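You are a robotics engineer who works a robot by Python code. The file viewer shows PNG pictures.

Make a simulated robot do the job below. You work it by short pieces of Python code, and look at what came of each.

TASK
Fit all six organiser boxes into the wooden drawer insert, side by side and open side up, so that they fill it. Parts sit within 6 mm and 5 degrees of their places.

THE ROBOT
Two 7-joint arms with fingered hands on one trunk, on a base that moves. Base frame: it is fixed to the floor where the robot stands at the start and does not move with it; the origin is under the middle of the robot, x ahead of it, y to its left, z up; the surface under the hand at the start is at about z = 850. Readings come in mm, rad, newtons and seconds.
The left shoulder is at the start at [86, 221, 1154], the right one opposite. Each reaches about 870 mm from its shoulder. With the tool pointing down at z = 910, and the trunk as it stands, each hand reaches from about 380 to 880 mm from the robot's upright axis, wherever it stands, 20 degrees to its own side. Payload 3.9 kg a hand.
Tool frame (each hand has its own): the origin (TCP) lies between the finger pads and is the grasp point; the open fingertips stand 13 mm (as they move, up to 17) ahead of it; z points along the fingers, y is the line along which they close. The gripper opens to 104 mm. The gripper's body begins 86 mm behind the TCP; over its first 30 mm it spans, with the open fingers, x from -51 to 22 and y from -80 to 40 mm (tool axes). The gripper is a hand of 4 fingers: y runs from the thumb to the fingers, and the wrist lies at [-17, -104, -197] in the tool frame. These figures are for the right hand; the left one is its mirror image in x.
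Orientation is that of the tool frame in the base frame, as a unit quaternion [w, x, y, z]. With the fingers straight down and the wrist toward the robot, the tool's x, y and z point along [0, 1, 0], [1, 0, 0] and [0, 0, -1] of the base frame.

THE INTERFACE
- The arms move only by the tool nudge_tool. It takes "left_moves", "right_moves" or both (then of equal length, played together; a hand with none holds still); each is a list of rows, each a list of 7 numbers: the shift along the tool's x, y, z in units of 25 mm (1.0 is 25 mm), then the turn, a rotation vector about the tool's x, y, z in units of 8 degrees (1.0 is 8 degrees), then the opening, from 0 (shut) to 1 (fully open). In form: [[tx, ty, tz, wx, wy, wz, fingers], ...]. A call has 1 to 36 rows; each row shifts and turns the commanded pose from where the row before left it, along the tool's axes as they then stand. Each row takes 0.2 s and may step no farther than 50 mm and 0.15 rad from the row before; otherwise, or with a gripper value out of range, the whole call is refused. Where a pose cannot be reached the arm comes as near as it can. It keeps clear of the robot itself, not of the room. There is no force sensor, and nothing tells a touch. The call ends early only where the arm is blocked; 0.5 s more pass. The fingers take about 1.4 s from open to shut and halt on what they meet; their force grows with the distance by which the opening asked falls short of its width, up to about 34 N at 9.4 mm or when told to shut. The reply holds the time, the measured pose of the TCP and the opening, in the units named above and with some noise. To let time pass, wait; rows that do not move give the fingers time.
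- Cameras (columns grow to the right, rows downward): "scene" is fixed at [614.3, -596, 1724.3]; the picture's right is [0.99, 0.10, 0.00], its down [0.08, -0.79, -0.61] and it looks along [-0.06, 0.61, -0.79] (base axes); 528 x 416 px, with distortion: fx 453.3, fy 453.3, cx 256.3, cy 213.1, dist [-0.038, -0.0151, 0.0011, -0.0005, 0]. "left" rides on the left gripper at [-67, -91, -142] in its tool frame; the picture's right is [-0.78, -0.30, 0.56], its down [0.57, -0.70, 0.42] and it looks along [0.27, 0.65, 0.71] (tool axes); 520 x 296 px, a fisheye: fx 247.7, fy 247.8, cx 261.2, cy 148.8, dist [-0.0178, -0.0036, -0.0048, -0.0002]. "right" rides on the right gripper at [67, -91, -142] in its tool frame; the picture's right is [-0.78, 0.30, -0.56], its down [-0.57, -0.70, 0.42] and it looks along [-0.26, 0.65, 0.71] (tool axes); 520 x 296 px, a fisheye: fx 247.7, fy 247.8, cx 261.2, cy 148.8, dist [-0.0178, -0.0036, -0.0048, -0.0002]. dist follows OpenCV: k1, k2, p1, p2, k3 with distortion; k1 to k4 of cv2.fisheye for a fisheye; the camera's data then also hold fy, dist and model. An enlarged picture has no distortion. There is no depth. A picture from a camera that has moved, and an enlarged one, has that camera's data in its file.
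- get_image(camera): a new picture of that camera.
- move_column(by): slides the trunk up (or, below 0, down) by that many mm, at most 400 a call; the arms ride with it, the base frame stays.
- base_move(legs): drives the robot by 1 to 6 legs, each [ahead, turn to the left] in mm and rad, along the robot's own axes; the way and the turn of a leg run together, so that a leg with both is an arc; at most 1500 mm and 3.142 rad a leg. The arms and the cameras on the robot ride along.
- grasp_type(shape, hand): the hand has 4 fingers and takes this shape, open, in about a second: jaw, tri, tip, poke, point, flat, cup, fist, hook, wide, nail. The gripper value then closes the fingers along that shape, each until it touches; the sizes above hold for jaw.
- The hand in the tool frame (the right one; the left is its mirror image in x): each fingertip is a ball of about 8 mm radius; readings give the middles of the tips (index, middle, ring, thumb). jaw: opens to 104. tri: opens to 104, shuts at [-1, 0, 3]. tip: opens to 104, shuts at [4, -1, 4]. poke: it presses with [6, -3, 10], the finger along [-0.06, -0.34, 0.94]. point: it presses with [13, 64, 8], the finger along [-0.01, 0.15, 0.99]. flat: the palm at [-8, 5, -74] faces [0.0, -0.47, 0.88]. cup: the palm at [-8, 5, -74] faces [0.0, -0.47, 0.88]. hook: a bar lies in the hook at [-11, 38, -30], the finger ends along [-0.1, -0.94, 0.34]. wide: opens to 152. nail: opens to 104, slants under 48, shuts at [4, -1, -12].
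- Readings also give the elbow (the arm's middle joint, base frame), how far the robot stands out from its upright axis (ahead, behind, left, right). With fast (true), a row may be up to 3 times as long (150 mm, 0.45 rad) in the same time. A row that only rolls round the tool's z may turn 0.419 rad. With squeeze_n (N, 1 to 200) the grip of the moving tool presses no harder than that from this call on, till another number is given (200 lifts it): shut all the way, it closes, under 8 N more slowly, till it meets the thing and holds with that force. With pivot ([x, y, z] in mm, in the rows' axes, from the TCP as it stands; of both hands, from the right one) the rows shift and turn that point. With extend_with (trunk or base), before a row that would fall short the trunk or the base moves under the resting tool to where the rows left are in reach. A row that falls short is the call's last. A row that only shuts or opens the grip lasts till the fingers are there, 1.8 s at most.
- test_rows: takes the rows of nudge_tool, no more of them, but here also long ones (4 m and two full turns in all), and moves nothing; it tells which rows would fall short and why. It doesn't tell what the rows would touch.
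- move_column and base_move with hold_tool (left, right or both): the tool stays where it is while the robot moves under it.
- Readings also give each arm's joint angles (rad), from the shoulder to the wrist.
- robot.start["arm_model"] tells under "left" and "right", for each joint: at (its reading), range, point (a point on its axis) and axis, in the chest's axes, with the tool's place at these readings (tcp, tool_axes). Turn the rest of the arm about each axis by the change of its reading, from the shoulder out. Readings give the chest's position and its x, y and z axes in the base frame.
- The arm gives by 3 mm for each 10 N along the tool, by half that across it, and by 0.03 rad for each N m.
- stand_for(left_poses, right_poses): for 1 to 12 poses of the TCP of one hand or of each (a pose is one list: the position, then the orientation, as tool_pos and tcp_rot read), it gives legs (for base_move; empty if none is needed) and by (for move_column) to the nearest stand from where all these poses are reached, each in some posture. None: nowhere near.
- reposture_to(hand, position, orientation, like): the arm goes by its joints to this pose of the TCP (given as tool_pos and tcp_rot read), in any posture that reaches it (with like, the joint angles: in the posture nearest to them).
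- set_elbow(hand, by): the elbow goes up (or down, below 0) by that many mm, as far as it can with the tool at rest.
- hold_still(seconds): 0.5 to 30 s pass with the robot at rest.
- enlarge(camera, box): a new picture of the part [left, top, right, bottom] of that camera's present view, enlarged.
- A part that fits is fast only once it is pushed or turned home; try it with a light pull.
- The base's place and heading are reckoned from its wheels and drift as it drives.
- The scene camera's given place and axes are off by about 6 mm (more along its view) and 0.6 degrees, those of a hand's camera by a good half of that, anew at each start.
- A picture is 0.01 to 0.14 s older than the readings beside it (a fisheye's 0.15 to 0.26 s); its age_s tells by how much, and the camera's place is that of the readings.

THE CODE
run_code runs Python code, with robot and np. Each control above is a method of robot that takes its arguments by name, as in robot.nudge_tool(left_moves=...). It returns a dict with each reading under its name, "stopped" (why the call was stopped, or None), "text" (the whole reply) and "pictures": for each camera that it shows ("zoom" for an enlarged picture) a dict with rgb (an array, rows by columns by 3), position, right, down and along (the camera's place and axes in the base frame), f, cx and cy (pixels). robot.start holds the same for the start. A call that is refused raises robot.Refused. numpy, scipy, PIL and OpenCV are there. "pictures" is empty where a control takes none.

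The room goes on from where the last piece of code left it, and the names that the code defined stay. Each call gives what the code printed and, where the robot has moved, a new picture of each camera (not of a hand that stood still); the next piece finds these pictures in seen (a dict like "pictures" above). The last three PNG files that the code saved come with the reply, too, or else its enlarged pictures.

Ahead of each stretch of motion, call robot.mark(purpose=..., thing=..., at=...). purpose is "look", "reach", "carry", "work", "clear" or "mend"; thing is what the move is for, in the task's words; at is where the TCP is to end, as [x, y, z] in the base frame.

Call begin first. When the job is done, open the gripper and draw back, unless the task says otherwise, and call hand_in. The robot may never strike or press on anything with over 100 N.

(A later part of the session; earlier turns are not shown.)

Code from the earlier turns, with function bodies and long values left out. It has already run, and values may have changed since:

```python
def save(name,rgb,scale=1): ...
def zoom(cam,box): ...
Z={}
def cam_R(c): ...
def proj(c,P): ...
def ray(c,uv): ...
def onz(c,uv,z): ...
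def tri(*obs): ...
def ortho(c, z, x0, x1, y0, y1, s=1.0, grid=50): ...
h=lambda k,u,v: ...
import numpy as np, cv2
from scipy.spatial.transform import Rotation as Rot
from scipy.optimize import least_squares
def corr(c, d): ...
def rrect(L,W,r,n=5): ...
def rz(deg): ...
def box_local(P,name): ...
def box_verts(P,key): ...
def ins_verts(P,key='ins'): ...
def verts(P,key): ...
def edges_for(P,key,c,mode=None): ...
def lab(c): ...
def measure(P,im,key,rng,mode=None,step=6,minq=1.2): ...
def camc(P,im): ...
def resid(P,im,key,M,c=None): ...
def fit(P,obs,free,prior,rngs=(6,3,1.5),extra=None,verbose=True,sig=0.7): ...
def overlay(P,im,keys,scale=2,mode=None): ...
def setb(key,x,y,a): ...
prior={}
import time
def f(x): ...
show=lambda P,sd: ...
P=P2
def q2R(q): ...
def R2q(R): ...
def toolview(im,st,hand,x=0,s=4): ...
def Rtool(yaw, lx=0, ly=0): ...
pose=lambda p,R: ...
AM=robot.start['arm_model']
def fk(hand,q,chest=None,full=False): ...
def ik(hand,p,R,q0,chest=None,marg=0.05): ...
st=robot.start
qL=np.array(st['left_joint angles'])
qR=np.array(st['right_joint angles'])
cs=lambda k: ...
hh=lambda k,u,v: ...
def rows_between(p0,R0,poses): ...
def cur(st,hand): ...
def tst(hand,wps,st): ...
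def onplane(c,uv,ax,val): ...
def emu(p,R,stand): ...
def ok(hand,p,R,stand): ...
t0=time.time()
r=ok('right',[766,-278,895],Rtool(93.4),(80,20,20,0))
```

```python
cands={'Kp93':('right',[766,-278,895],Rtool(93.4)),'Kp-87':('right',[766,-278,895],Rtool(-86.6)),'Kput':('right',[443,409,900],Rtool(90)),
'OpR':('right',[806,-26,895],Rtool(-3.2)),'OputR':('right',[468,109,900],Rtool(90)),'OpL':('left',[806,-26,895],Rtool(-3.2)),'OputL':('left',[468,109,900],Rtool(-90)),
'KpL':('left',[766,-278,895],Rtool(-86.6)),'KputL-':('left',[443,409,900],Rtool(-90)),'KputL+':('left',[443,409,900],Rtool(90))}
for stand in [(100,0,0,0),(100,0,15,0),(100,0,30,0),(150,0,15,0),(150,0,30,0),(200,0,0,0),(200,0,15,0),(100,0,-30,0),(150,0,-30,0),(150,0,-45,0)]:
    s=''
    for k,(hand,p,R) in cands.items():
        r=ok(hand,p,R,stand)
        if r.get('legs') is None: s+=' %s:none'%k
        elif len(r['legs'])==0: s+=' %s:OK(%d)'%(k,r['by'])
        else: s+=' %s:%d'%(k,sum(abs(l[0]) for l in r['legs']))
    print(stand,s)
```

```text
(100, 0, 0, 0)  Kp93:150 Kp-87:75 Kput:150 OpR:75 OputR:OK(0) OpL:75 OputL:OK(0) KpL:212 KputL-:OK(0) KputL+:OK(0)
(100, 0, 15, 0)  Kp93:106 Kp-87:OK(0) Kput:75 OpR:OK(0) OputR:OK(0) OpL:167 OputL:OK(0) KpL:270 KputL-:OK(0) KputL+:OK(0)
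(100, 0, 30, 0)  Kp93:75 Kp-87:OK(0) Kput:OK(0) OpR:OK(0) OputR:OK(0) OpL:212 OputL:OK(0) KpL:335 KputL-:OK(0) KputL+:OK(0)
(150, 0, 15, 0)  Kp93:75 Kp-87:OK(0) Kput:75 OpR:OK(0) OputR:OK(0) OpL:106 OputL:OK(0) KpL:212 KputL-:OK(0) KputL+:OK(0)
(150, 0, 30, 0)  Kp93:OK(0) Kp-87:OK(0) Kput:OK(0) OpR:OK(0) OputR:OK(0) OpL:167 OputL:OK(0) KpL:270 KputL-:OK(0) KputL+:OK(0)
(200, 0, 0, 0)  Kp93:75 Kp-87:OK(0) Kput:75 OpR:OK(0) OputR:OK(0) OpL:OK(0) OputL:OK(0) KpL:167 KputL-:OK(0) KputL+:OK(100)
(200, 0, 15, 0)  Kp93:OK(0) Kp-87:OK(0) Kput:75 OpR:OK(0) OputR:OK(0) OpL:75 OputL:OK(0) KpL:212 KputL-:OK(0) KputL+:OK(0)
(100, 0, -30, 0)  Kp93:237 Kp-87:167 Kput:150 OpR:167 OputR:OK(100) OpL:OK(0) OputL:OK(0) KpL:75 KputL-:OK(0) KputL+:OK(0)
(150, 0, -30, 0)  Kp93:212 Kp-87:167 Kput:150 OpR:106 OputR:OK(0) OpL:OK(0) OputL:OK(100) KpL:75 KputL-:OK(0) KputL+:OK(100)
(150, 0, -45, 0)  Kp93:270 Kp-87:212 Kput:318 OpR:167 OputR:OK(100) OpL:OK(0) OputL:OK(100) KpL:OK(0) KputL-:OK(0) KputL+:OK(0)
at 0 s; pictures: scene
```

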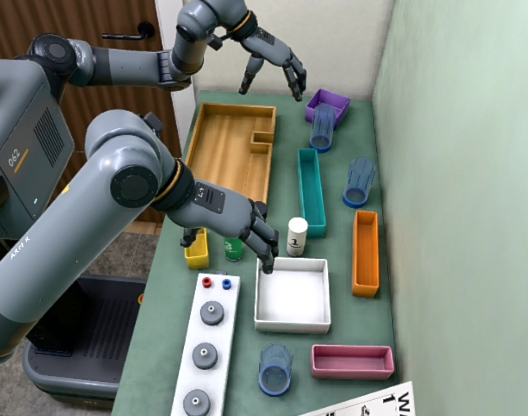

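```python
rng_=np.random.default_rng(0)
def chest_of(stand): return (np.array([stand[0]+.4,stand[1],1148.2+stand[3]]),rz(stand[2]))
def ik_best(hand,p,R,stand,q0,w=1.0):
    rg=np.array(AM[hand]['range']); mid=rg.mean(1); hw=(rg[:,1]-rg[:,0])/2; ch=chest_of(stand)
    def f(q):
        a,b=fk(hand,q,ch); u=(q-mid)/hw
        return np.r_[a-p,Rot.from_matrix(b@R.T).as_rotvec()*300,u**3*w]
    s=least_squares(f,np.clip(q0,rg[:,0]+.02,rg[:,1]-.02),bounds=(rg[:,0],rg[:,1]),max_nfev=60)
    q=s.x; pts=fk(hand,q,ch,True)[2]
    return q,np.linalg.norm(s.fun[:6]),np.minimum(q-rg[:,0],rg[:,1]-q).min(),pts[3]
qR2=qR.copy(); qR2[4]+=np.pi; qR2[5]*=-1; qR2[6]+=np.pi
def rep(nm,hand,p,R,stands,q0):
    for sd_ in stands:
        q,e,m,el=ik_best(hand,np.array(p,float),R,sd_,q0)
        print('%-9s'%nm,sd_,'err %.1f marg %.2f'%(e,m),q,el.round(0))
A=[(0,0,0,z) for z in (0,100,200)]
rep('Tpick','left',[681,144,895],Rtool(5.3),A,qL); rep('Tput','left',[393,259,900],Rtool(0),A,qL); rep('Tput hi','left',[393,259,960],Rtool(0),A,qL)
rep('Upick','left',[726,463,895],Rtool(-24),A,qL); rep('Uput0','left',[468,334,900],Rtool(0),A,qL); rep('Uput-90','left',[468,334,900],Rtool(-90),A,qL)
rep('Ypick','left',[429,-38,895],Rtool(13),A,qL); rep('Yput','left',[543,390,900],Rtool(0),A,qL)
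for nm,q0 in (('same',qR),('flip',qR2)):
    print(nm)
    rep('Wpick0','right',[575,-147,880],Rtool(2.7),A[:2],q0); rep('Wput0','right',[420,209,885],Rtool(0),A[:2],q0); rep('Wput90','right',[493,136,885],Rtool(90),A[:2],q0)
    B=[(100,0,30,0),(100,0,30,100)]
    rep('Op','right',[806,-26,895],Rtool(-3.2),B,q0); rep('Oput','right',[468,109,912],Rtool(90),B,q0)
    rep('Kp-87','right',[766,-278,895],Rtool(-86.6),B,q0); rep('Kp93','right',[766,-278,895],Rtool(93.4),B,q0); rep('Kput','right',[443,409,912],Rtool(90),B,q0)
```

```text
Tpick     (0, 0, 0, 0) err 0.0 marg 0.62 [ 0.8   0.65 -0.73  1.63  0.5  -1.39  0.94] [ 300.  350. 1007.]
Tpick     (0, 0, 0, 100) err 0.0 marg 0.79 [ 0.65  0.51 -0.72  1.47  0.31 -1.22  0.91] [ 274.  325. 1059.]
Tpick     (0, 0, 0, 200) err 0.0 marg 0.86 [ 0.64  0.46 -0.87  1.22  0.25 -0.96  1.01] [ 270.  310. 1148.]
Tput      (0, 0, 0, 0) err 14.1 marg 0.00 [-0.04 -0.4   0.01  2.51 -0.31 -1.8  -0.35] [ 90. 111. 881.]
Tput      (0, 0, 0, 100) err 0.0 marg 0.02 [-0.31  1.43 -0.5   2.5   0.16 -0.95  1.3 ] [  47.  508. 1194.]
Tput      (0, 0, 0, 200) err 0.0 marg 0.30 [-0.24  1.18 -0.73  2.21 -0.08 -0.84  1.28] [  39.  483. 1221.]
Tput hi   (0, 0, 0, 0) err 20.1 marg 0.00 [ 0.23 -0.4   0.1   2.51 -0.42 -2.01 -0.39] [155. 109. 894.]
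Tput hi   (0, 0, 0, 100) err 2.9 marg 0.00 [-0.24 -0.4  -0.05  2.51 -0.25 -1.63 -0.35] [ 43. 109. 982.]
Tput hi   (0, 0, 0, 200) err 0.0 marg 0.12 [-0.26  1.34 -0.63  2.39  0.05 -0.91  1.3 ] [  46.  501. 1265.]
Upick     (0, 0, 0, 0) err 0.0 marg 0.69 [ 0.95  0.76 -0.14  0.73  1.05 -1.24 -0.65] [ 317.  377. 1071.]
Upick     (0, 0, 0, 100) err 3.8 marg 0.33 [ 1.06  0.74 -0.68  0.36  1.59 -0.94 -0.87] [ 335.  355. 1184.]
Upick     (0, 0, 0, 200) err 31.8 marg 0.33 [ 0.93  0.67 -0.64  0.36  1.59 -0.77 -0.94] [ 322.  347. 1242.]
Uput0     (0, 0, 0, 0) err 0.0 marg 0.12 [-0.27  1.23  0.05  2.4   0.77 -1.16  0.75] [  47.  497. 1053.]
Uput0     (0, 0, 0, 100) err 0.0 marg 0.27 [-0.23  1.34 -0.33  2.25  0.5  -0.85  0.96] [  57.  503. 1171.]
Uput0     (0, 0, 0, 200) err 0.0 marg 0.51 [-0.16  1.14 -0.56  2.    0.27 -0.72  0.97] [  60.  480. 1212.]
Uput-90   (0, 0, 0, 0) err 0.0 marg 0.61 [ 0.26  1.39 -0.2   1.88  2.02 -1.4  -1.18] [ 139.  503. 1104.]
Uput-90   (0, 0, 0, 100) err 0.0 marg 0.44 [ 0.13  0.95 -0.07  1.79  1.6  -1.57 -1.25] [ 133.  455. 1084.]
Uput-90   (0, 0, 0, 200) err 0.0 marg 0.66 [ 0.18  0.95 -0.33  1.59  1.6  -1.35 -1.42] [ 143.  451. 1182.]
Ypick     (0, 0, 0, 0) err 0.0 marg 0.14 [ 1.18  0.6  -1.42  2.26  0.64 -1.87  2.04] [ 355.  304. 1079.]
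Ypick     (0, 0, 0, 100) err 0.0 marg 0.31 [ 0.12  0.02 -0.98  1.9  -0.51 -1.7   1.12] [121. 203. 963.]
Ypick     (0, 0, 0, 200) err 0.0 marg 0.48 [ 0.22  0.21 -1.14  1.72 -0.36 -1.52  1.44] [ 150.  253. 1070.]
Yput      (0, 0, 0, 0) err 0.0 marg 0.45 [ 0.04  0.96  0.03  2.07  0.79 -1.31  0.41] [110. 459. 983.]
Yput      (0, 0, 0, 100) err 0.0 marg 0.58 [-0.02  0.77 -0.05  1.93  0.6  -1.15  0.31] [  93.  423. 1039.]
Yput      (0, 0, 0, 200) err 0.0 marg 0.80 [-0.04  0.69 -0.18  1.72  0.5  -0.91  0.28] [  89.  403. 1121.]
same
Wpick0    (0, 0, 0, 0) err 0.0 marg 0.67 [ 1.27  1.22 -1.34  1.85 -2.13  0.99 -2.08] [ 282. -437. 1175.]
Wpick0    (0, 0, 0, 100) err 0.0 marg 0.56 [ 1.29  1.08 -1.6   1.73 -2.31  0.81 -1.87] [ 307. -411. 1256.]
Wput0     (0, 0, 0, 0) err 0.0 marg 0.51 [ 1.99  0.11 -1.7   1.47 -1.83  1.23 -1.26] [ 344. -101. 1256.]
Wput0     (0, 0, 0, 100) err 0.0 marg 0.37 [ 1.76 -0.03 -1.77  1.34 -2.05  1.21 -1.2 ] [ 351.  -87. 1277.]
Wput90    (0, 0, 0, 0) err 91.8 marg 0.00 [ 1.86  0.59 -1.92  1.71 -1.57  0.29 -3.  ] [ 366. -246. 1258.]
Wput90    (0, 0, 0, 100) err 80.2 marg 0.00 [ 1.81  0.39 -2.13  1.55 -1.57  0.06 -3.  ] [ 376. -200. 1324.]
Op        (100, 0, 30, 0) err 0.0 marg 0.81 [ 1.22  1.51 -1.36  1.67 -2.05  1.04 -1.91] [ 524. -309. 1201.]
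Op        (100, 0, 30, 100) err 0.0 marg 0.66 [ 1.15  1.37 -1.5   1.57 -2.2   0.89 -1.75] [ 542. -285. 1269.]
Oput      (100, 0, 30, 0) err 10.2 marg 0.00 [ 2.07  1.44 -2.29  2.35 -1.58  0.33 -3.  ] [ 512. -272. 1301.]
Oput      (100, 0, 30, 100) err 0.0 marg 0.29 [ 1.68  1.29 -2.11  2.22 -2.05  0.27 -2.67] [ 552. -239. 1341.]
Kp-87     (100, 0, 30, 0) err 0.0 marg 0.43 [ 1.19  1.74 -1.49  1.53 -1.86  1.58 -1.01] [ 481. -353. 1222.]
Kp-87     (100, 0, 30, 100) err 0.0 marg 0.60 [ 1.03  1.57 -1.52  1.41 -1.9   1.41 -0.92] [ 507. -334. 1282.]
Kp93      (100, 0, 30, 0) err 6.1 marg 0.00 [-1.15  2.41  0.17  1.03 -2.86 -1.27 -2.02] [ 498. -283. 1266.]
Kp93      (100, 0, 30, 100) err 54.8 marg 0.00 [-1.15  2.37  0.16  1.27 -2.86 -0.97 -2.13] [ 493. -294. 1364.]
Kput      (100, 0, 30, 0) err 0.0 marg 0.12 [ 1.6   0.49 -1.51  1.42 -1.61  0.72 -2.88] [ 548.  -17. 1187.]
Kput      (100, 0, 30, 100) err 0.0 marg 0.14 [ 1.53  0.38 -1.68  1.31 -1.66  0.53 -2.86] [ 538.    3. 1251.]
flip
Wpick0    (0, 0, 0, 0) err 0.0 marg 0.39 [ 0.88  1.14 -1.12  2.12  0.65 -1.19  1.26] [ 258. -447. 1094.]
Wpick0    (0, 0, 0, 100) err 0.0 marg 0.58 [ 0.64  0.96 -1.08  1.94  0.4  -1.1   1.21] [ 239. -427. 1118.]
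Wput0     (0, 0, 0, 0) err 0.0 marg 0.56 [ 1.79  0.16 -1.69  1.83  1.03 -1.41  2.17] [ 367. -133. 1206.]
Wput0     (0, 0, 0, 100) err 0.0 marg 0.46 [ 1.33  0.06 -1.7   1.64  0.63 -1.51  2.05] [ 355. -145. 1169.]
Wput90    (0, 0, 0, 0) err 0.0 marg 0.76 [ 1.18  0.54 -1.17  1.75  1.42 -0.99 -0.22] [ 359. -288. 1078.]
Wput90    (0, 0, 0, 100) err 0.0 marg 0.83 [ 1.    0.43 -1.21  1.61  1.27 -0.92 -0.34] [ 337. -274. 1119.]
Op        (100, 0, 30, 0) err 0.0 marg 0.54 [ 0.78  1.46 -1.02  1.97  0.79 -1.19  1.5 ] [ 513. -329. 1145.]
Op        (100, 0, 30, 100) err 0.0 marg 0.70 [ 0.54  1.25 -0.93  1.81  0.54 -1.12  1.51] [ 506. -317. 1170.]
Oput      (100, 0, 30, 0) err 10.4 marg 0.00 [-0.02 -0.1  -0.34  2.51  0.35 -2.01 -0.51] [ 271. -114.  861.]
Oput      (100, 0, 30, 100) err 0.0 marg 0.01 [ 0.12  1.07 -0.74  2.5   0.74 -1.01  0.13] [ 438. -343. 1097.]
Kp-87     (100, 0, 30, 0) err 0.0 marg 0.33 [ 0.62  1.73 -0.95  1.89  1.22 -1.68  2.45] [ 468. -370. 1194.]
Kp-87     (100, 0, 30, 100) err 0.0 marg 0.39 [ 0.38  1.49 -0.83  1.75  1.   -1.62  2.48] [ 477. -365. 1221.]
Kp93      (100, 0, 30, 0) err 0.0 marg 0.49 [ 0.08  1.67 -0.26  1.31  2.37 -1.34 -1.5 ] [ 447. -389. 1173.]
Kp93      (100, 0, 30, 100) err 0.0 marg 0.58 [ 0.2   1.49 -0.47  1.2   2.28 -1.25 -1.61] [ 462. -378. 1221.]
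Kput      (100, 0, 30, 0) err 0.0 marg 0.73 [ 1.33  0.47 -1.32  1.78  1.01 -0.97  0.63] [ 551.  -36. 1109.]
Kput      (100, 0, 30, 100) err 0.0 marg 0.76 [ 1.08  0.36 -1.34  1.65  0.79 -0.91  0.55] [ 525.  -40. 1130.]
at 0 s; pictures: none, as the robot has not moved
```

```python
Z['s_corner']=zoom('scene',[320,0,440,130]); Z['s_corner'].update(cam='scene',name='s_corner')
Z['l_corner']=zoom('left',[0,100,230,296]); Z['l_corner'].update(cam='left',name='l_corner')
Z['l_tips']=zoom('left',[170,90,330,296]); Z['l_tips'].update(cam='left',name='l_tips')
def mark_pts(im,Ps,scale=2,r=None,col=(255,0,0),o=None,PP=None):
    c=camc(PP or P,im)
    if o is None: o=cv2.resize(im['rgb'],None,fx=scale,fy=scale,interpolation=cv2.INTER_CUBIC)
    for X in Ps:
        X=np.array(X,float)
        if r:
            d=X-c['position']; d/=np.linalg.norm(d); a=np.cross(d,[0.3,0.1,1]); a/=np.linalg.norm(a); b=np.cross(d,a)
            t=np.linspace(0,2*np.pi,40)[:,None]; p=proj(c,X+r*(np.cos(t)*a+np.sin(t)*b))
            cv2.polylines(o,[(((p+.5)*scale-.5)*16).astype(np.int32)],True,col,1,cv2.LINE_AA,4)
        else:
            p=(proj(c,X)[0]+.5)*scale-.5; cv2.circle(o,(int(p[0]),int(p[1])),2,col,-1)
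    return o
line=lambda x,y:[(x,y,z) for z in range(850,1200,20)]
save('a.png',mark_pts(Z['s_corner'],line(863,550)+line(863,575)))
save('b.png',mark_pts(Z['r1'],line(863,550)+line(863,575)))
def tips_w(st,hand):
    p,R=cur(st,hand); return np.array(st[hand+'_fingertips'])@R.T+p
save('c.png',mark_pts(Z['l_tips'],tips_w(st,'left'),r=8))
```

```text
at 0 s; pictures: a.png, b.png, c.png
```

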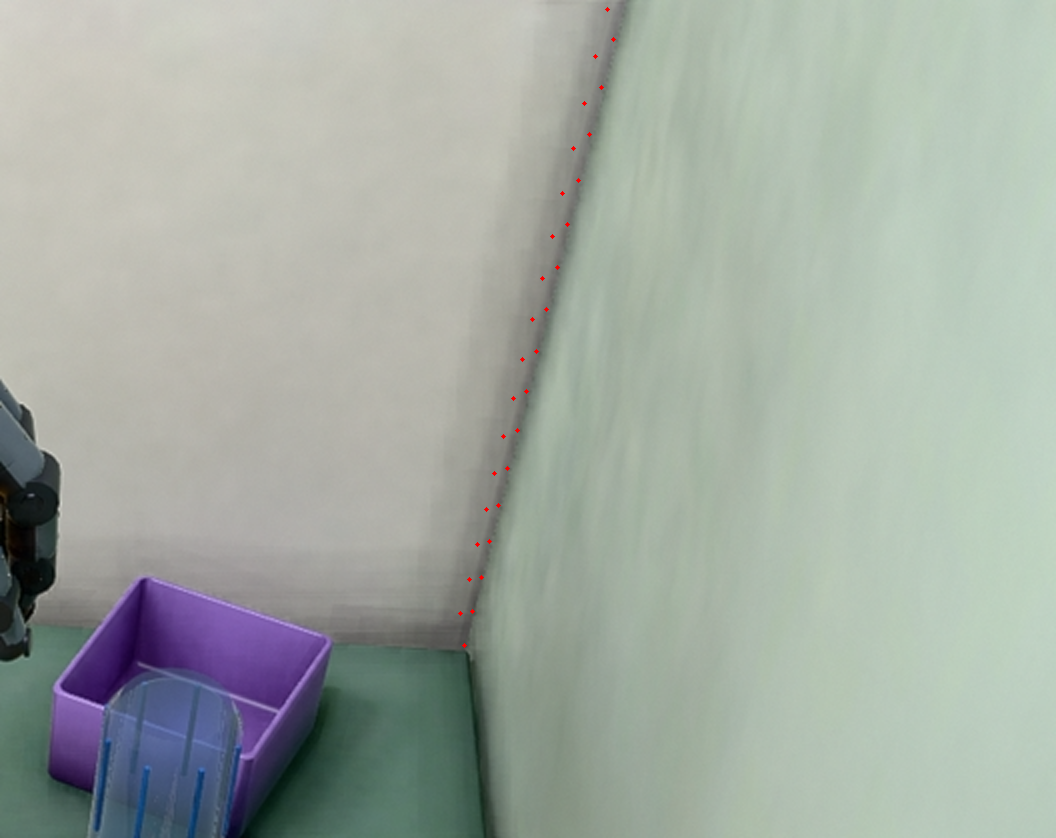

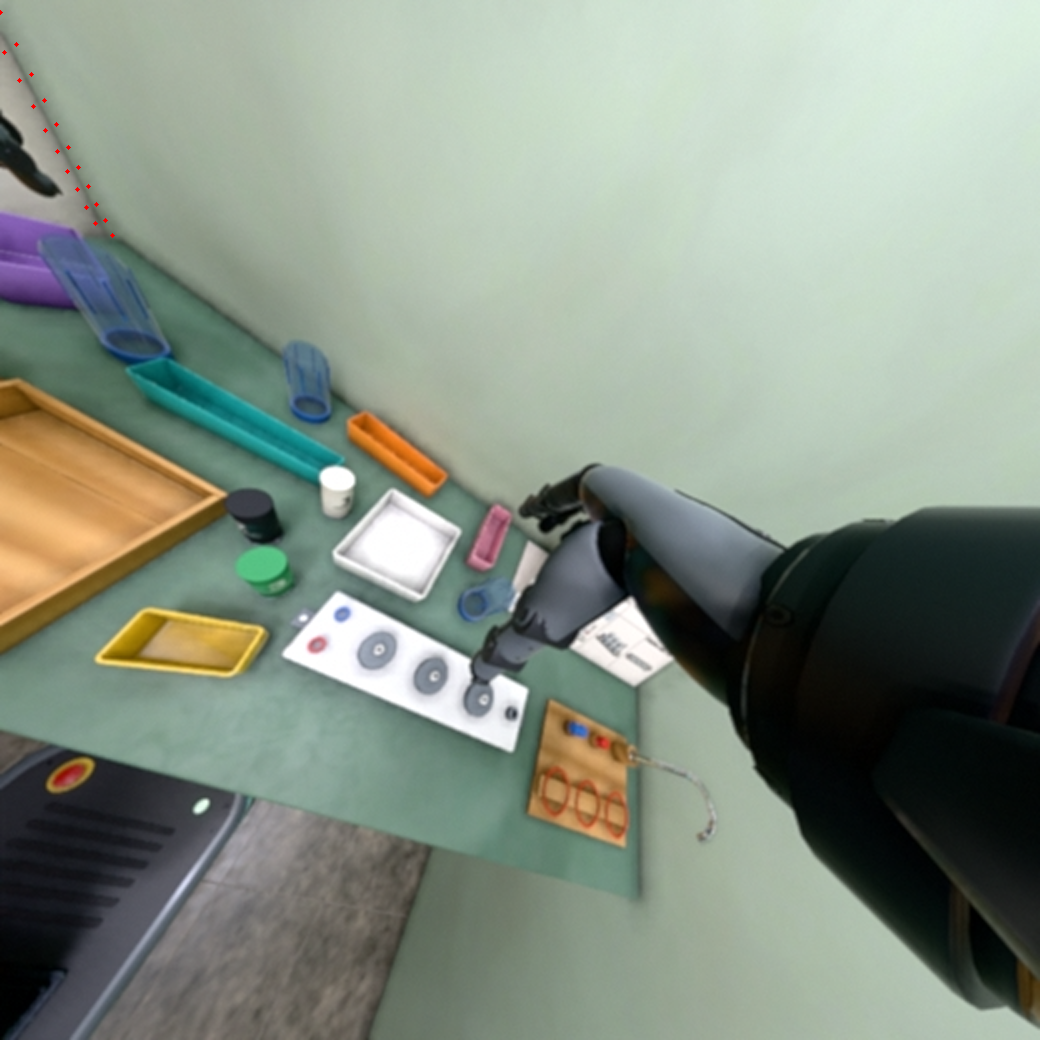

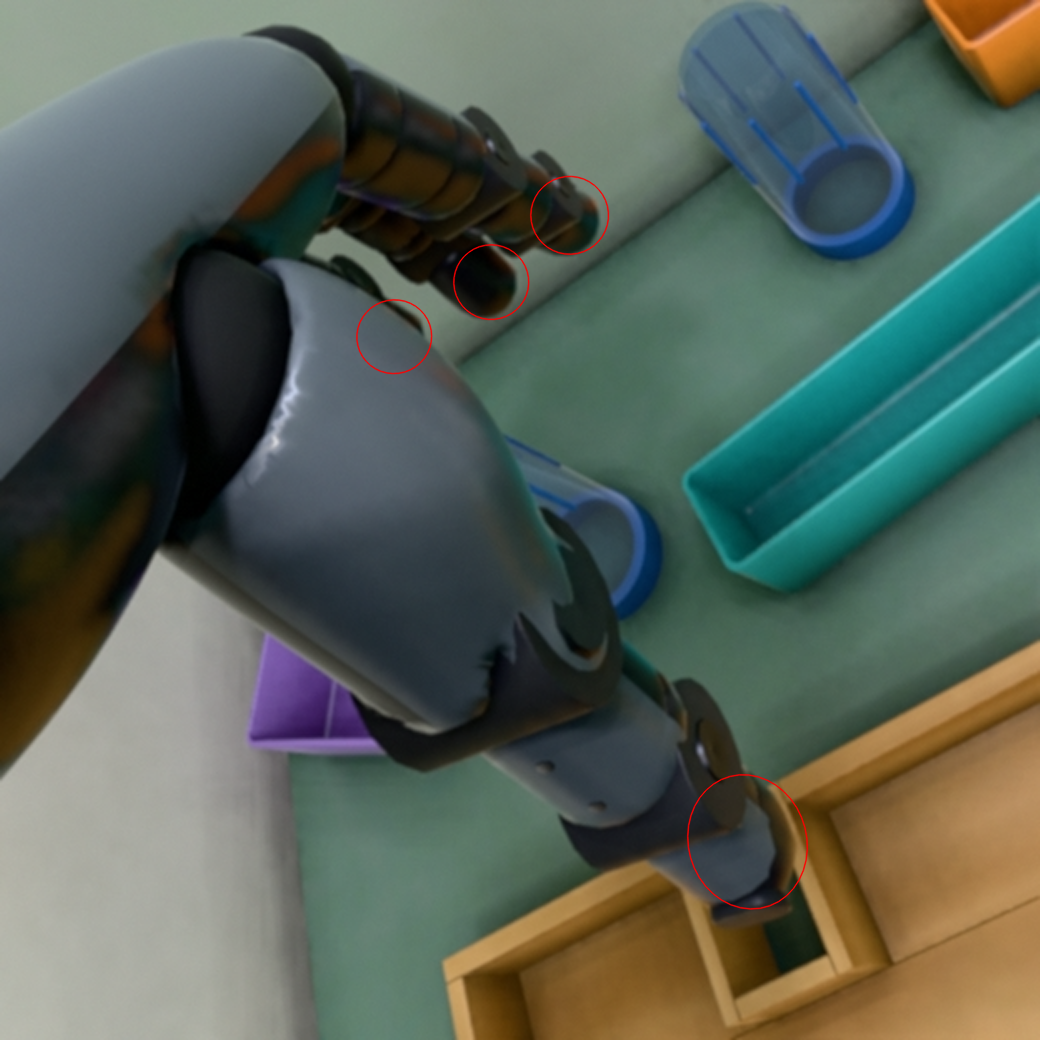

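```python
from scipy.spatial.transform import Slerp
ST=robot.start
CMD={h_:cur(ST,h_) for h_ in ('left','right')}; GR={'left':1.0,'right':1.0}
def plan(p0,R0,g0,wps,v=40,w=0.13,acc=14,vend=None,blend=40):
    # wps: list of (p,R,g[,blend]); rounded corners, eased speed; returns poses per row
    Ps=[np.array(p0,float)]+[np.array(x[0],float) for x in wps]; Rs=[R0]+[x[1] for x in wps]; Gs=[g0]+[x[2] for x in wps]
    n=len(wps); sl=Slerp(np.arange(n+1),Rot.from_matrix(np.array(Rs)))
    ang=[np.linalg.norm(Rot.from_matrix(Rs[i].T@Rs[i+1]).as_rotvec()) for i in range(n)]
    ln=[max(np.linalg.norm(Ps[i+1]-Ps[i]),1e-6) for i in range(n)]
    def at(u):
        i=min(int(u),n-1); t=u-i
        return Ps[i]+(Ps[i+1]-Ps[i])*t
    us=np.linspace(0,n,400*n+1); X=np.array([at(u) for u in us])
    for k in range(1,n):
        b=wps[k-1][3] if len(wps[k-1])>3 else blend
        b0=min(b/ln[k-1],.5); b1=min(b/ln[k],.5)
        if b<=0: continue
        A_,B_,C_=at(k-b0),Ps[k],at(k+b1)
        m=(us>=k-b0)&(us<=k+b1); uu=us[m]
        t=np.where(uu<k,(uu-(k-b0))/b0*.5,.5+(uu-k)/b1*.5)[:,None]
        X[m]=(1-t)**2*A_+2*t*(1-t)*B_+t*t*C_
    da=np.array([ang[min(int(u),n-1)] for u in (us[1:]+us[:-1])/2])*np.diff(us)
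    ds=np.maximum(np.linalg.norm(np.diff(X,axis=0),axis=1),da*v/w)+1e-9; s=np.r_[0,np.cumsum(ds)]; L=s[-1]
    dec=vend or acc
    N=1
    while True:
        k=np.arange(N); pr=np.minimum(np.minimum((k+.7)*acc,(N-1-k+.7)*dec),v)
        if pr.sum()>=L-1e-6: break
        N+=1
    sk=np.cumsum(pr)*L/pr.sum(); uk=np.clip(np.interp(sk,s,us),0,n)
    return [(np.array([np.interp(u,us,X[:,a]) for a in range(3)]),sl(u).as_matrix(),float(np.clip(np.interp(u,np.arange(n+1),Gs),0,1))) for u in uk]
def mkrows(hand,wps,**kw):
    ps=plan(*CMD[hand],GR[hand],wps,**kw); return rows_between(*CMD[hand],ps),ps
def report(r,hand):
    p,R=cur(r,hand); c=CMD[hand]
    print('t',r['clock'],hand,'pos',p,'err',p-c[0],'rot err deg',np.degrees(Rot.from_matrix(R@c[1].T).as_rotvec()),'grip',r[hand+'_grip_width'],'stopped',r['stopped'])
    print('   q',r[hand+'_joint angles'],'elbow',r[hand+'_elbow'],'chest',r['chest position'])
def run(hand,rows,ps,**kw):
    global ST
    for i in range(0,len(rows),36):
        r=robot.nudge_tool(**{hand+'_moves':rows[i:i+36]},**kw); ST=r
        if r['stopped']: break
    CMD[hand]=(ps[-1][0],ps[-1][1]); GR[hand]=ps[-1][2]
    report(r,hand)
    if r['stopped'] or 'short' in r['text']: print(r['text'])
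    return r
def go(hand,wps,nk={},**kw):
    rows,ps=mkrows(hand,wps,**kw); print(len(rows),'rows'); return run(hand,rows,ps,**nk)
def dry(hand,wps,**kw):
    rows,ps=mkrows(hand,wps,**kw); r=robot.test_rows(**{hand+'_moves':rows[:36]}); print(len(rows),r['text'])
def dirv(a): return np.array([np.cos(np.radians(a)),np.sin(np.radians(a)),0])
RU=Rtool(-24.3,0,16)
pU=np.array([P['purple.x'],P['purple.y'],877.])-48.2*dirv(-24.3)
print('TCP',pU,'wrist',pU+RU@[17,-104,-197],'cam',pU+RU@[-67,-91,-142])
hovU=pU-RU[:,2]*0+[0,0,70]
dry('left',[(hovU+[-25,-25,70],RU,.55),(hovU,RU,.45),(pU,RU,.45)])
rep('Up','left',pU,RU,[(0,0,0,0),(0,0,0,150)],qL); rep('Uput','left',[420,334,881],Rtool(0,0,16),[(0,0,0,100),(0,0,0,200),(0,0,0,250)],qL)
```

```text
TCP [681.84 482.53 877.  ] wrist [ 571.44  490.73 1071.05] cam [556.3  425.61 995.03]
14 every row is in reach
left fingertips at the last pose, as now bent (base frame): [[731.0, 449.0, 871.0], [741.0, 469.0, 877.0], [750.0, 489.0, 887.0], [627.0, 508.0, 876.0]]
Up        (0, 0, 0, 0) err 0.0 marg 0.83 [ 0.54  0.78 -0.04  1.31  0.81 -1.18 -0.52] [238. 409. 993.]
Up        (0, 0, 0, 150) err 0.0 marg 0.95 [ 0.52  0.59 -0.04  0.99  0.75 -0.88 -0.72] [ 244.  368. 1110.]
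Uput      (0, 0, 0, 100) err 0.0 marg 0.17 [-0.27  1.31 -0.49  2.35  0.1  -1.09  1.05] [  46.  499. 1160.]
Uput      (0, 0, 0, 200) err 0.0 marg 0.45 [-0.11  1.2  -0.81  2.06 -0.13 -0.95  1.21] [  66.  485. 1223.]
Uput      (0, 0, 0, 250) err 0.0 marg 0.62 [-0.1   1.08 -0.86  1.89 -0.22 -0.87  1.24] [  66.  468. 1242.]
at 0 s; pictures: scene
```

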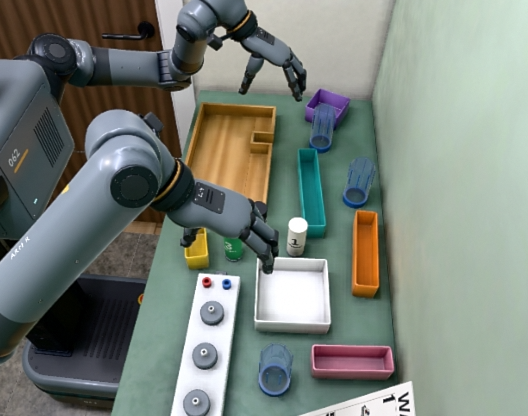

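```python
robot.mark(purpose='reach',thing='purple organiser box',at=[float(v) for v in pU])
r=go('left',[(hovU+[-20,-20,65],RU,.5),(hovU-[0,0,15],RU,.42)])
print(r['left_fingertips'])
```

```text
12 rows
t 2.9 left pos [681.8 482.  931.4] err [-0.04 -0.53 -0.6 ] rot err deg [-0.28  0.06  0.23] grip 39.5 stopped None
   q [0.59, 0.972, -0.18, 1.37, 0.984, -1.178, -0.4] elbow [232.1, 443.1, 1037.3] chest [1.2, 0.5, 1148.4]
[[-9.0, 27.1, 4.3], [11.3, 28.8, 4.3], [32.5, 29.8, 0.4], [-0.4, -26.6, 3.0]]
at 3 s; pictures: scene, left
```

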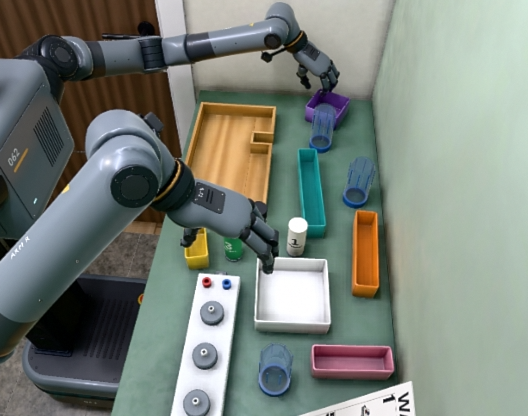

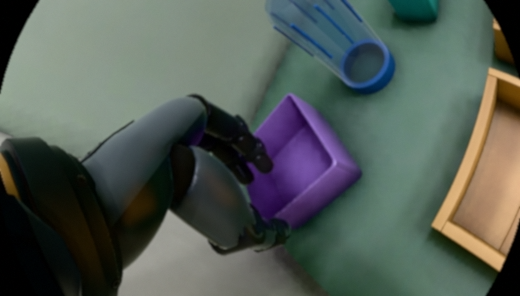

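```python
def snap(cam,box,name,grp=None):
    z=zoom(cam,[int(round(b)) for b in box]); z.update(cam=cam,name=name,grp=grp,st=ST); Z[name]=z; return z
def addgrp(g):
    for i in range(6):
        P[g+'.%d'%i]=0; prior[g+'.%d'%i]=(0,0.5 if i<3 else 0.12)
    return [g+'.%d'%i for i in range(6)]
snap('left',[225,80,375,240],'l_U1','g1'); snap('left',[400,50,520,290],'l_U1i','g1')
snap('scene',[280,40,380,130],'s_U1'); snap('scene',[180,95,300,210],'s_ins2')
g1=addgrp('g1')
save('a.png',mark_pts(Z['l_U1'],tips_w(ST,'left'),r=8,o=overlay(P,Z['l_U1'],['purple'])))
save('b.png',overlay(P,Z['l_U1i'],['ins']))
save('c.png',mark_pts(Z['s_U1'],tips_w(ST,'left'),r=8,o=overlay(P,Z['s_U1'],['purple'])))
```

```text
at 3 s; pictures: a.png, b.png, c.png
```

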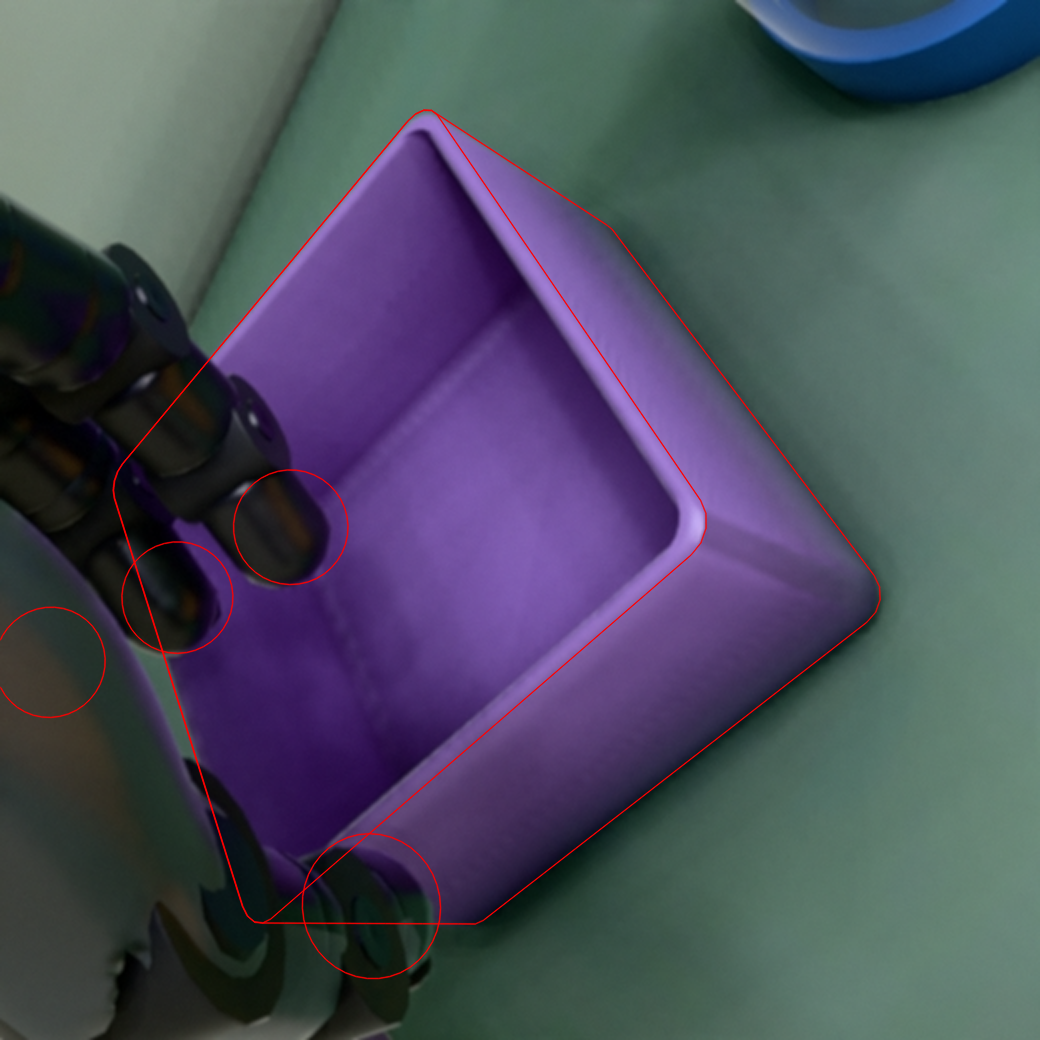

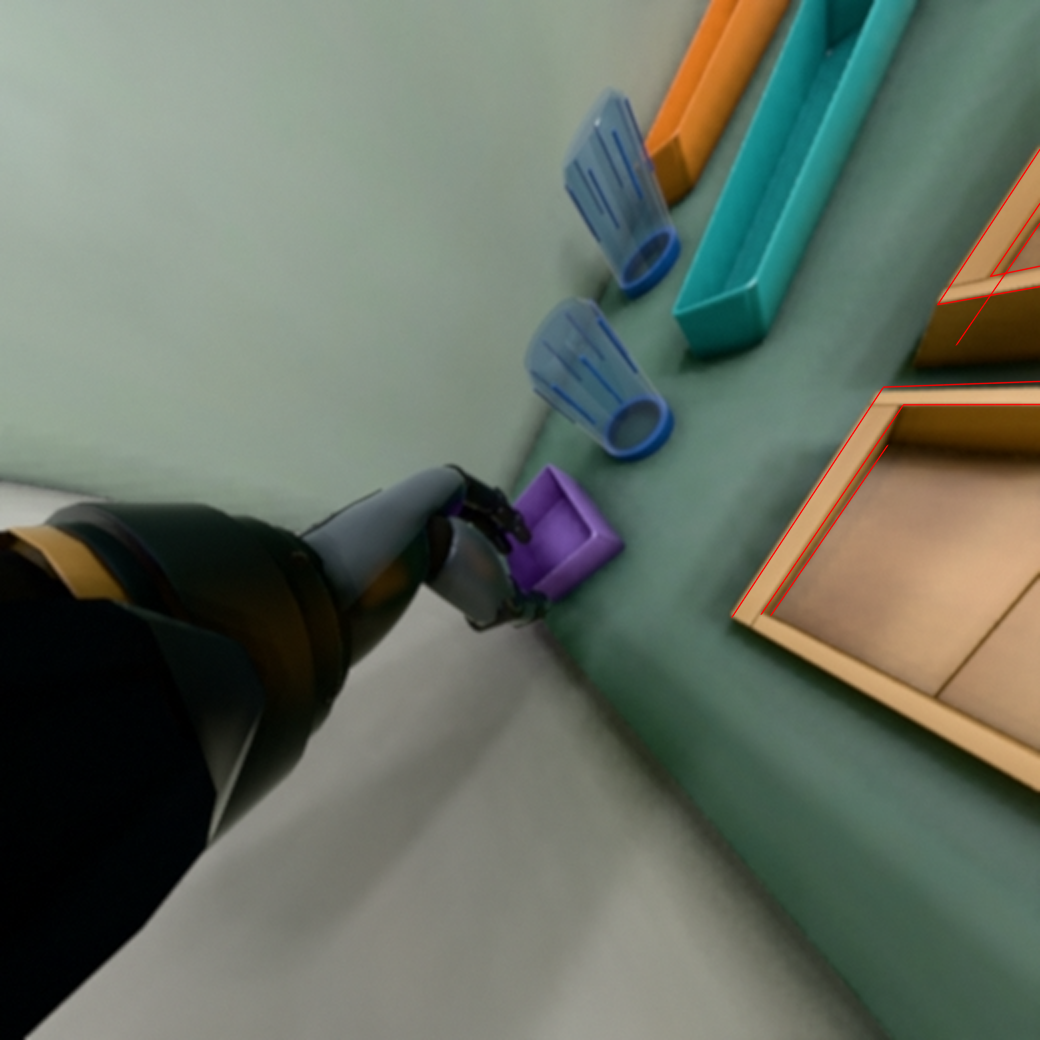

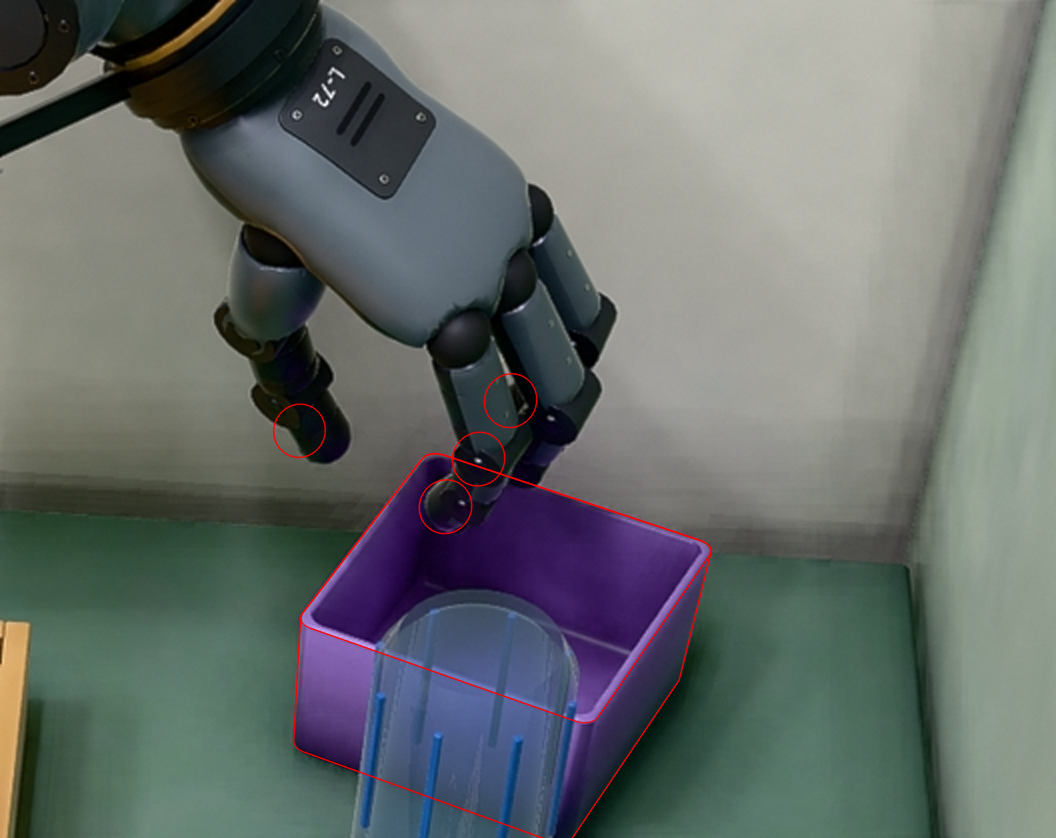

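```python
r=robot.hold_still(seconds=0.5); ST=r; report(r,'left'); print(r['left_fingertips'], r['right_tool_pos'], r['right_tcp_rot'])
snap('scene',[280,50,350,110],'s_U2')
save('c.png',mark_pts(Z['s_U2'],tips_w(ST,'left'),r=8))
snap('left',[190,140,310,270],'l_U2')
save('a.png',mark_pts(Z['l_U2'],tips_w(ST,'left'),r=8))
```

```text
t 3.4 left pos [681.5 482.2 931.6] err [-0.34 -0.33 -0.4 ] rot err deg [-0.12  0.03  0.23] grip 42.9 stopped None
   q [0.588, 0.972, -0.18, 1.372, 0.984, -1.178, -0.4] elbow [232.1, 443.1, 1037.3] chest [1.1, 0.5, 1148.3]
[[-9.3, 30.3, 4.6], [10.7, 29.0, 3.6], [32.5, 29.8, 0.4], [0.6, -31.4, 3.0]] [541.5, -236.5, 1181.8] [0.0, 0.707, 0.707, 0.0]
at 3 s; pictures: scene, left, c.png, a.png
```

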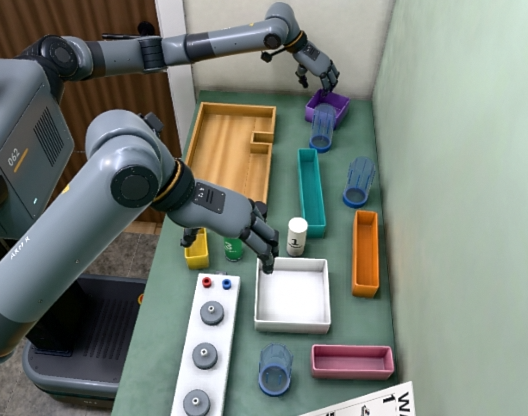

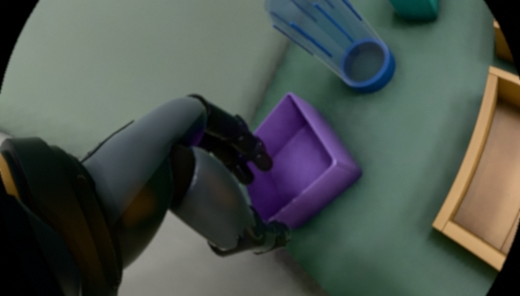

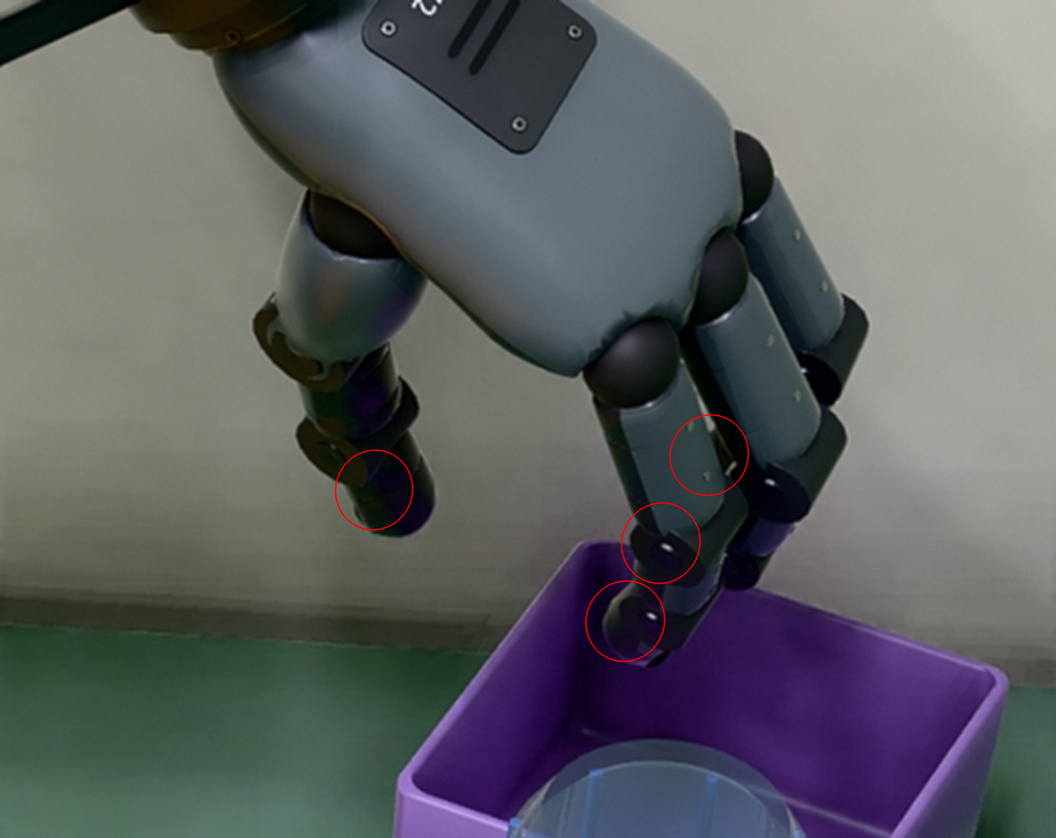

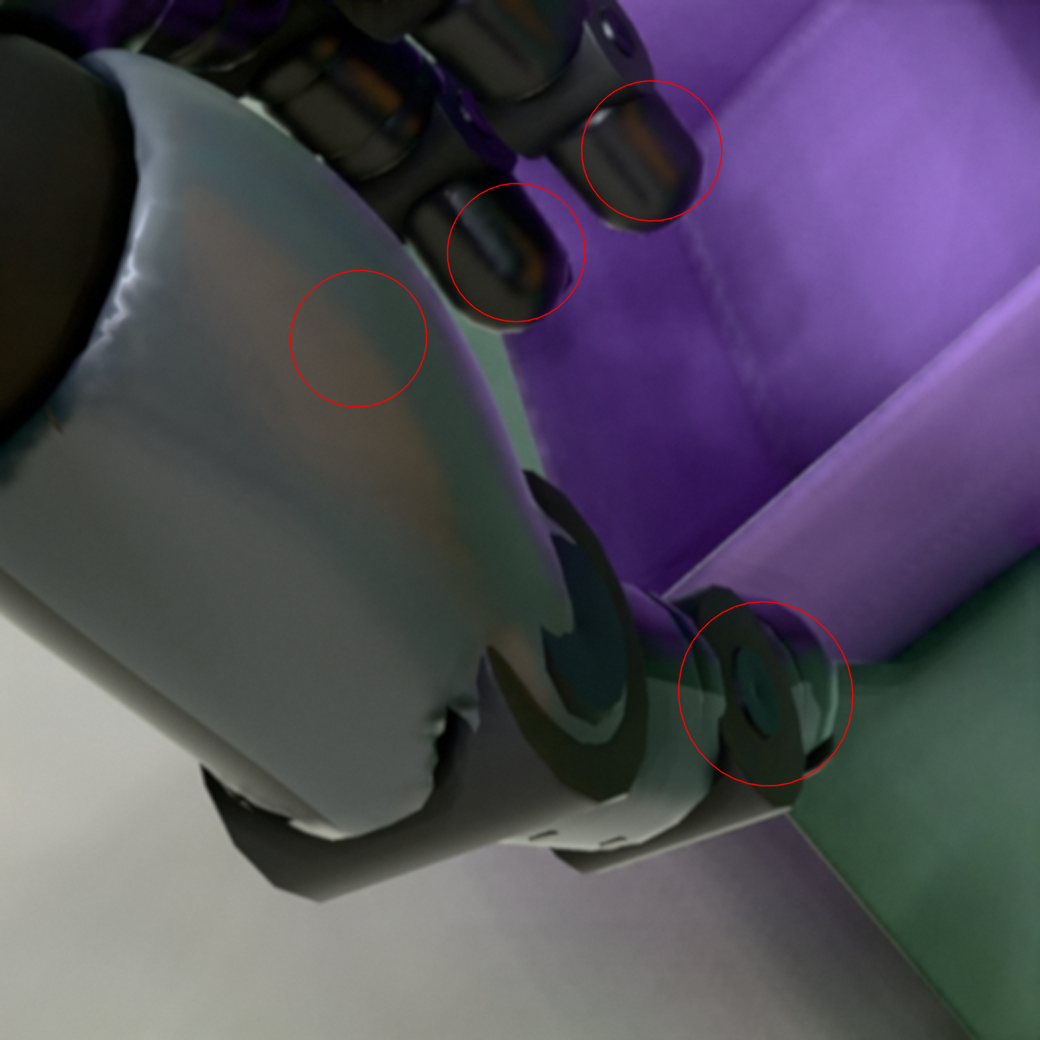

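```python
robot.mark(purpose='reach',thing='purple organiser box',at=[float(v) for v in pU])
r=go('left',[(pU,RU,.42)],v=25,acc=10)
def grip(hand,g,n=None):
    kw={'squeeze_n':n} if n else {}
    r=run(hand,[[0,0,0,0,0,0,float(g)]],[(CMD[hand][0],CMD[hand][1],g)],**kw); print(r[hand+'_fingertips']); return r
r=grip('left',0,20)
robot.mark(purpose='carry',thing='purple organiser box',at=[420,334,881])
r=go('left',[(pU+[0,0,22],RU,0)],v=12,acc=7); print(r['left_fingertips'])
snap('left',[200,70,390,260],'l_U3'); snap('scene',[285,70,373,145],'s_U3')
```

```text
5 rows
t 4.8 left pos [682.  481.8 877.7] err [ 0.16 -0.73  0.7 ] rot err deg [-0.12  0.03  0.23] grip 42.9 stopped None
   q [0.538, 0.922, -0.206, 1.325, 0.951, -1.079, -0.426] elbow [227.8, 433.5, 1018.0] chest [1.1, 0.5, 1148.3]
t 7.2 left pos [682.4 481.6 877.6] err [ 0.56 -0.93  0.6 ] rot err deg [-0.05 -0.06  0.13] grip 0.0 stopped None
   q [0.539, 0.922, -0.208, 1.323, 0.951, -1.077, -0.428] elbow [227.8, 433.5, 1018.0] chest [1.1, 0.5, 1148.3]
[[-7.1, 4.6, 4.0], [10.6, 3.3, 2.2], [29.9, 0.8, 1.3], [0.0, -10.0, 1.7]]
4 rows
t 8.5 left pos [683.7 482.2 899.5] err [ 1.86 -0.33  0.5 ] rot err deg [0.05 0.   0.14] grip 0.0 stopped None
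   q [0.562, 0.941, -0.197, 1.344, 0.962, -1.121, -0.414] elbow [231.7, 437.3, 1024.9] chest [1.2, 0.5, 1148.3]
[[-7.1, 4.6, 4.0], [10.6, 3.3, 2.2], [29.9, 0.8, 1.3], [0.0, -10.0, 1.7]]
at 8 s; pictures: scene, left, 175_zoom.png, 176_zoom.png
```

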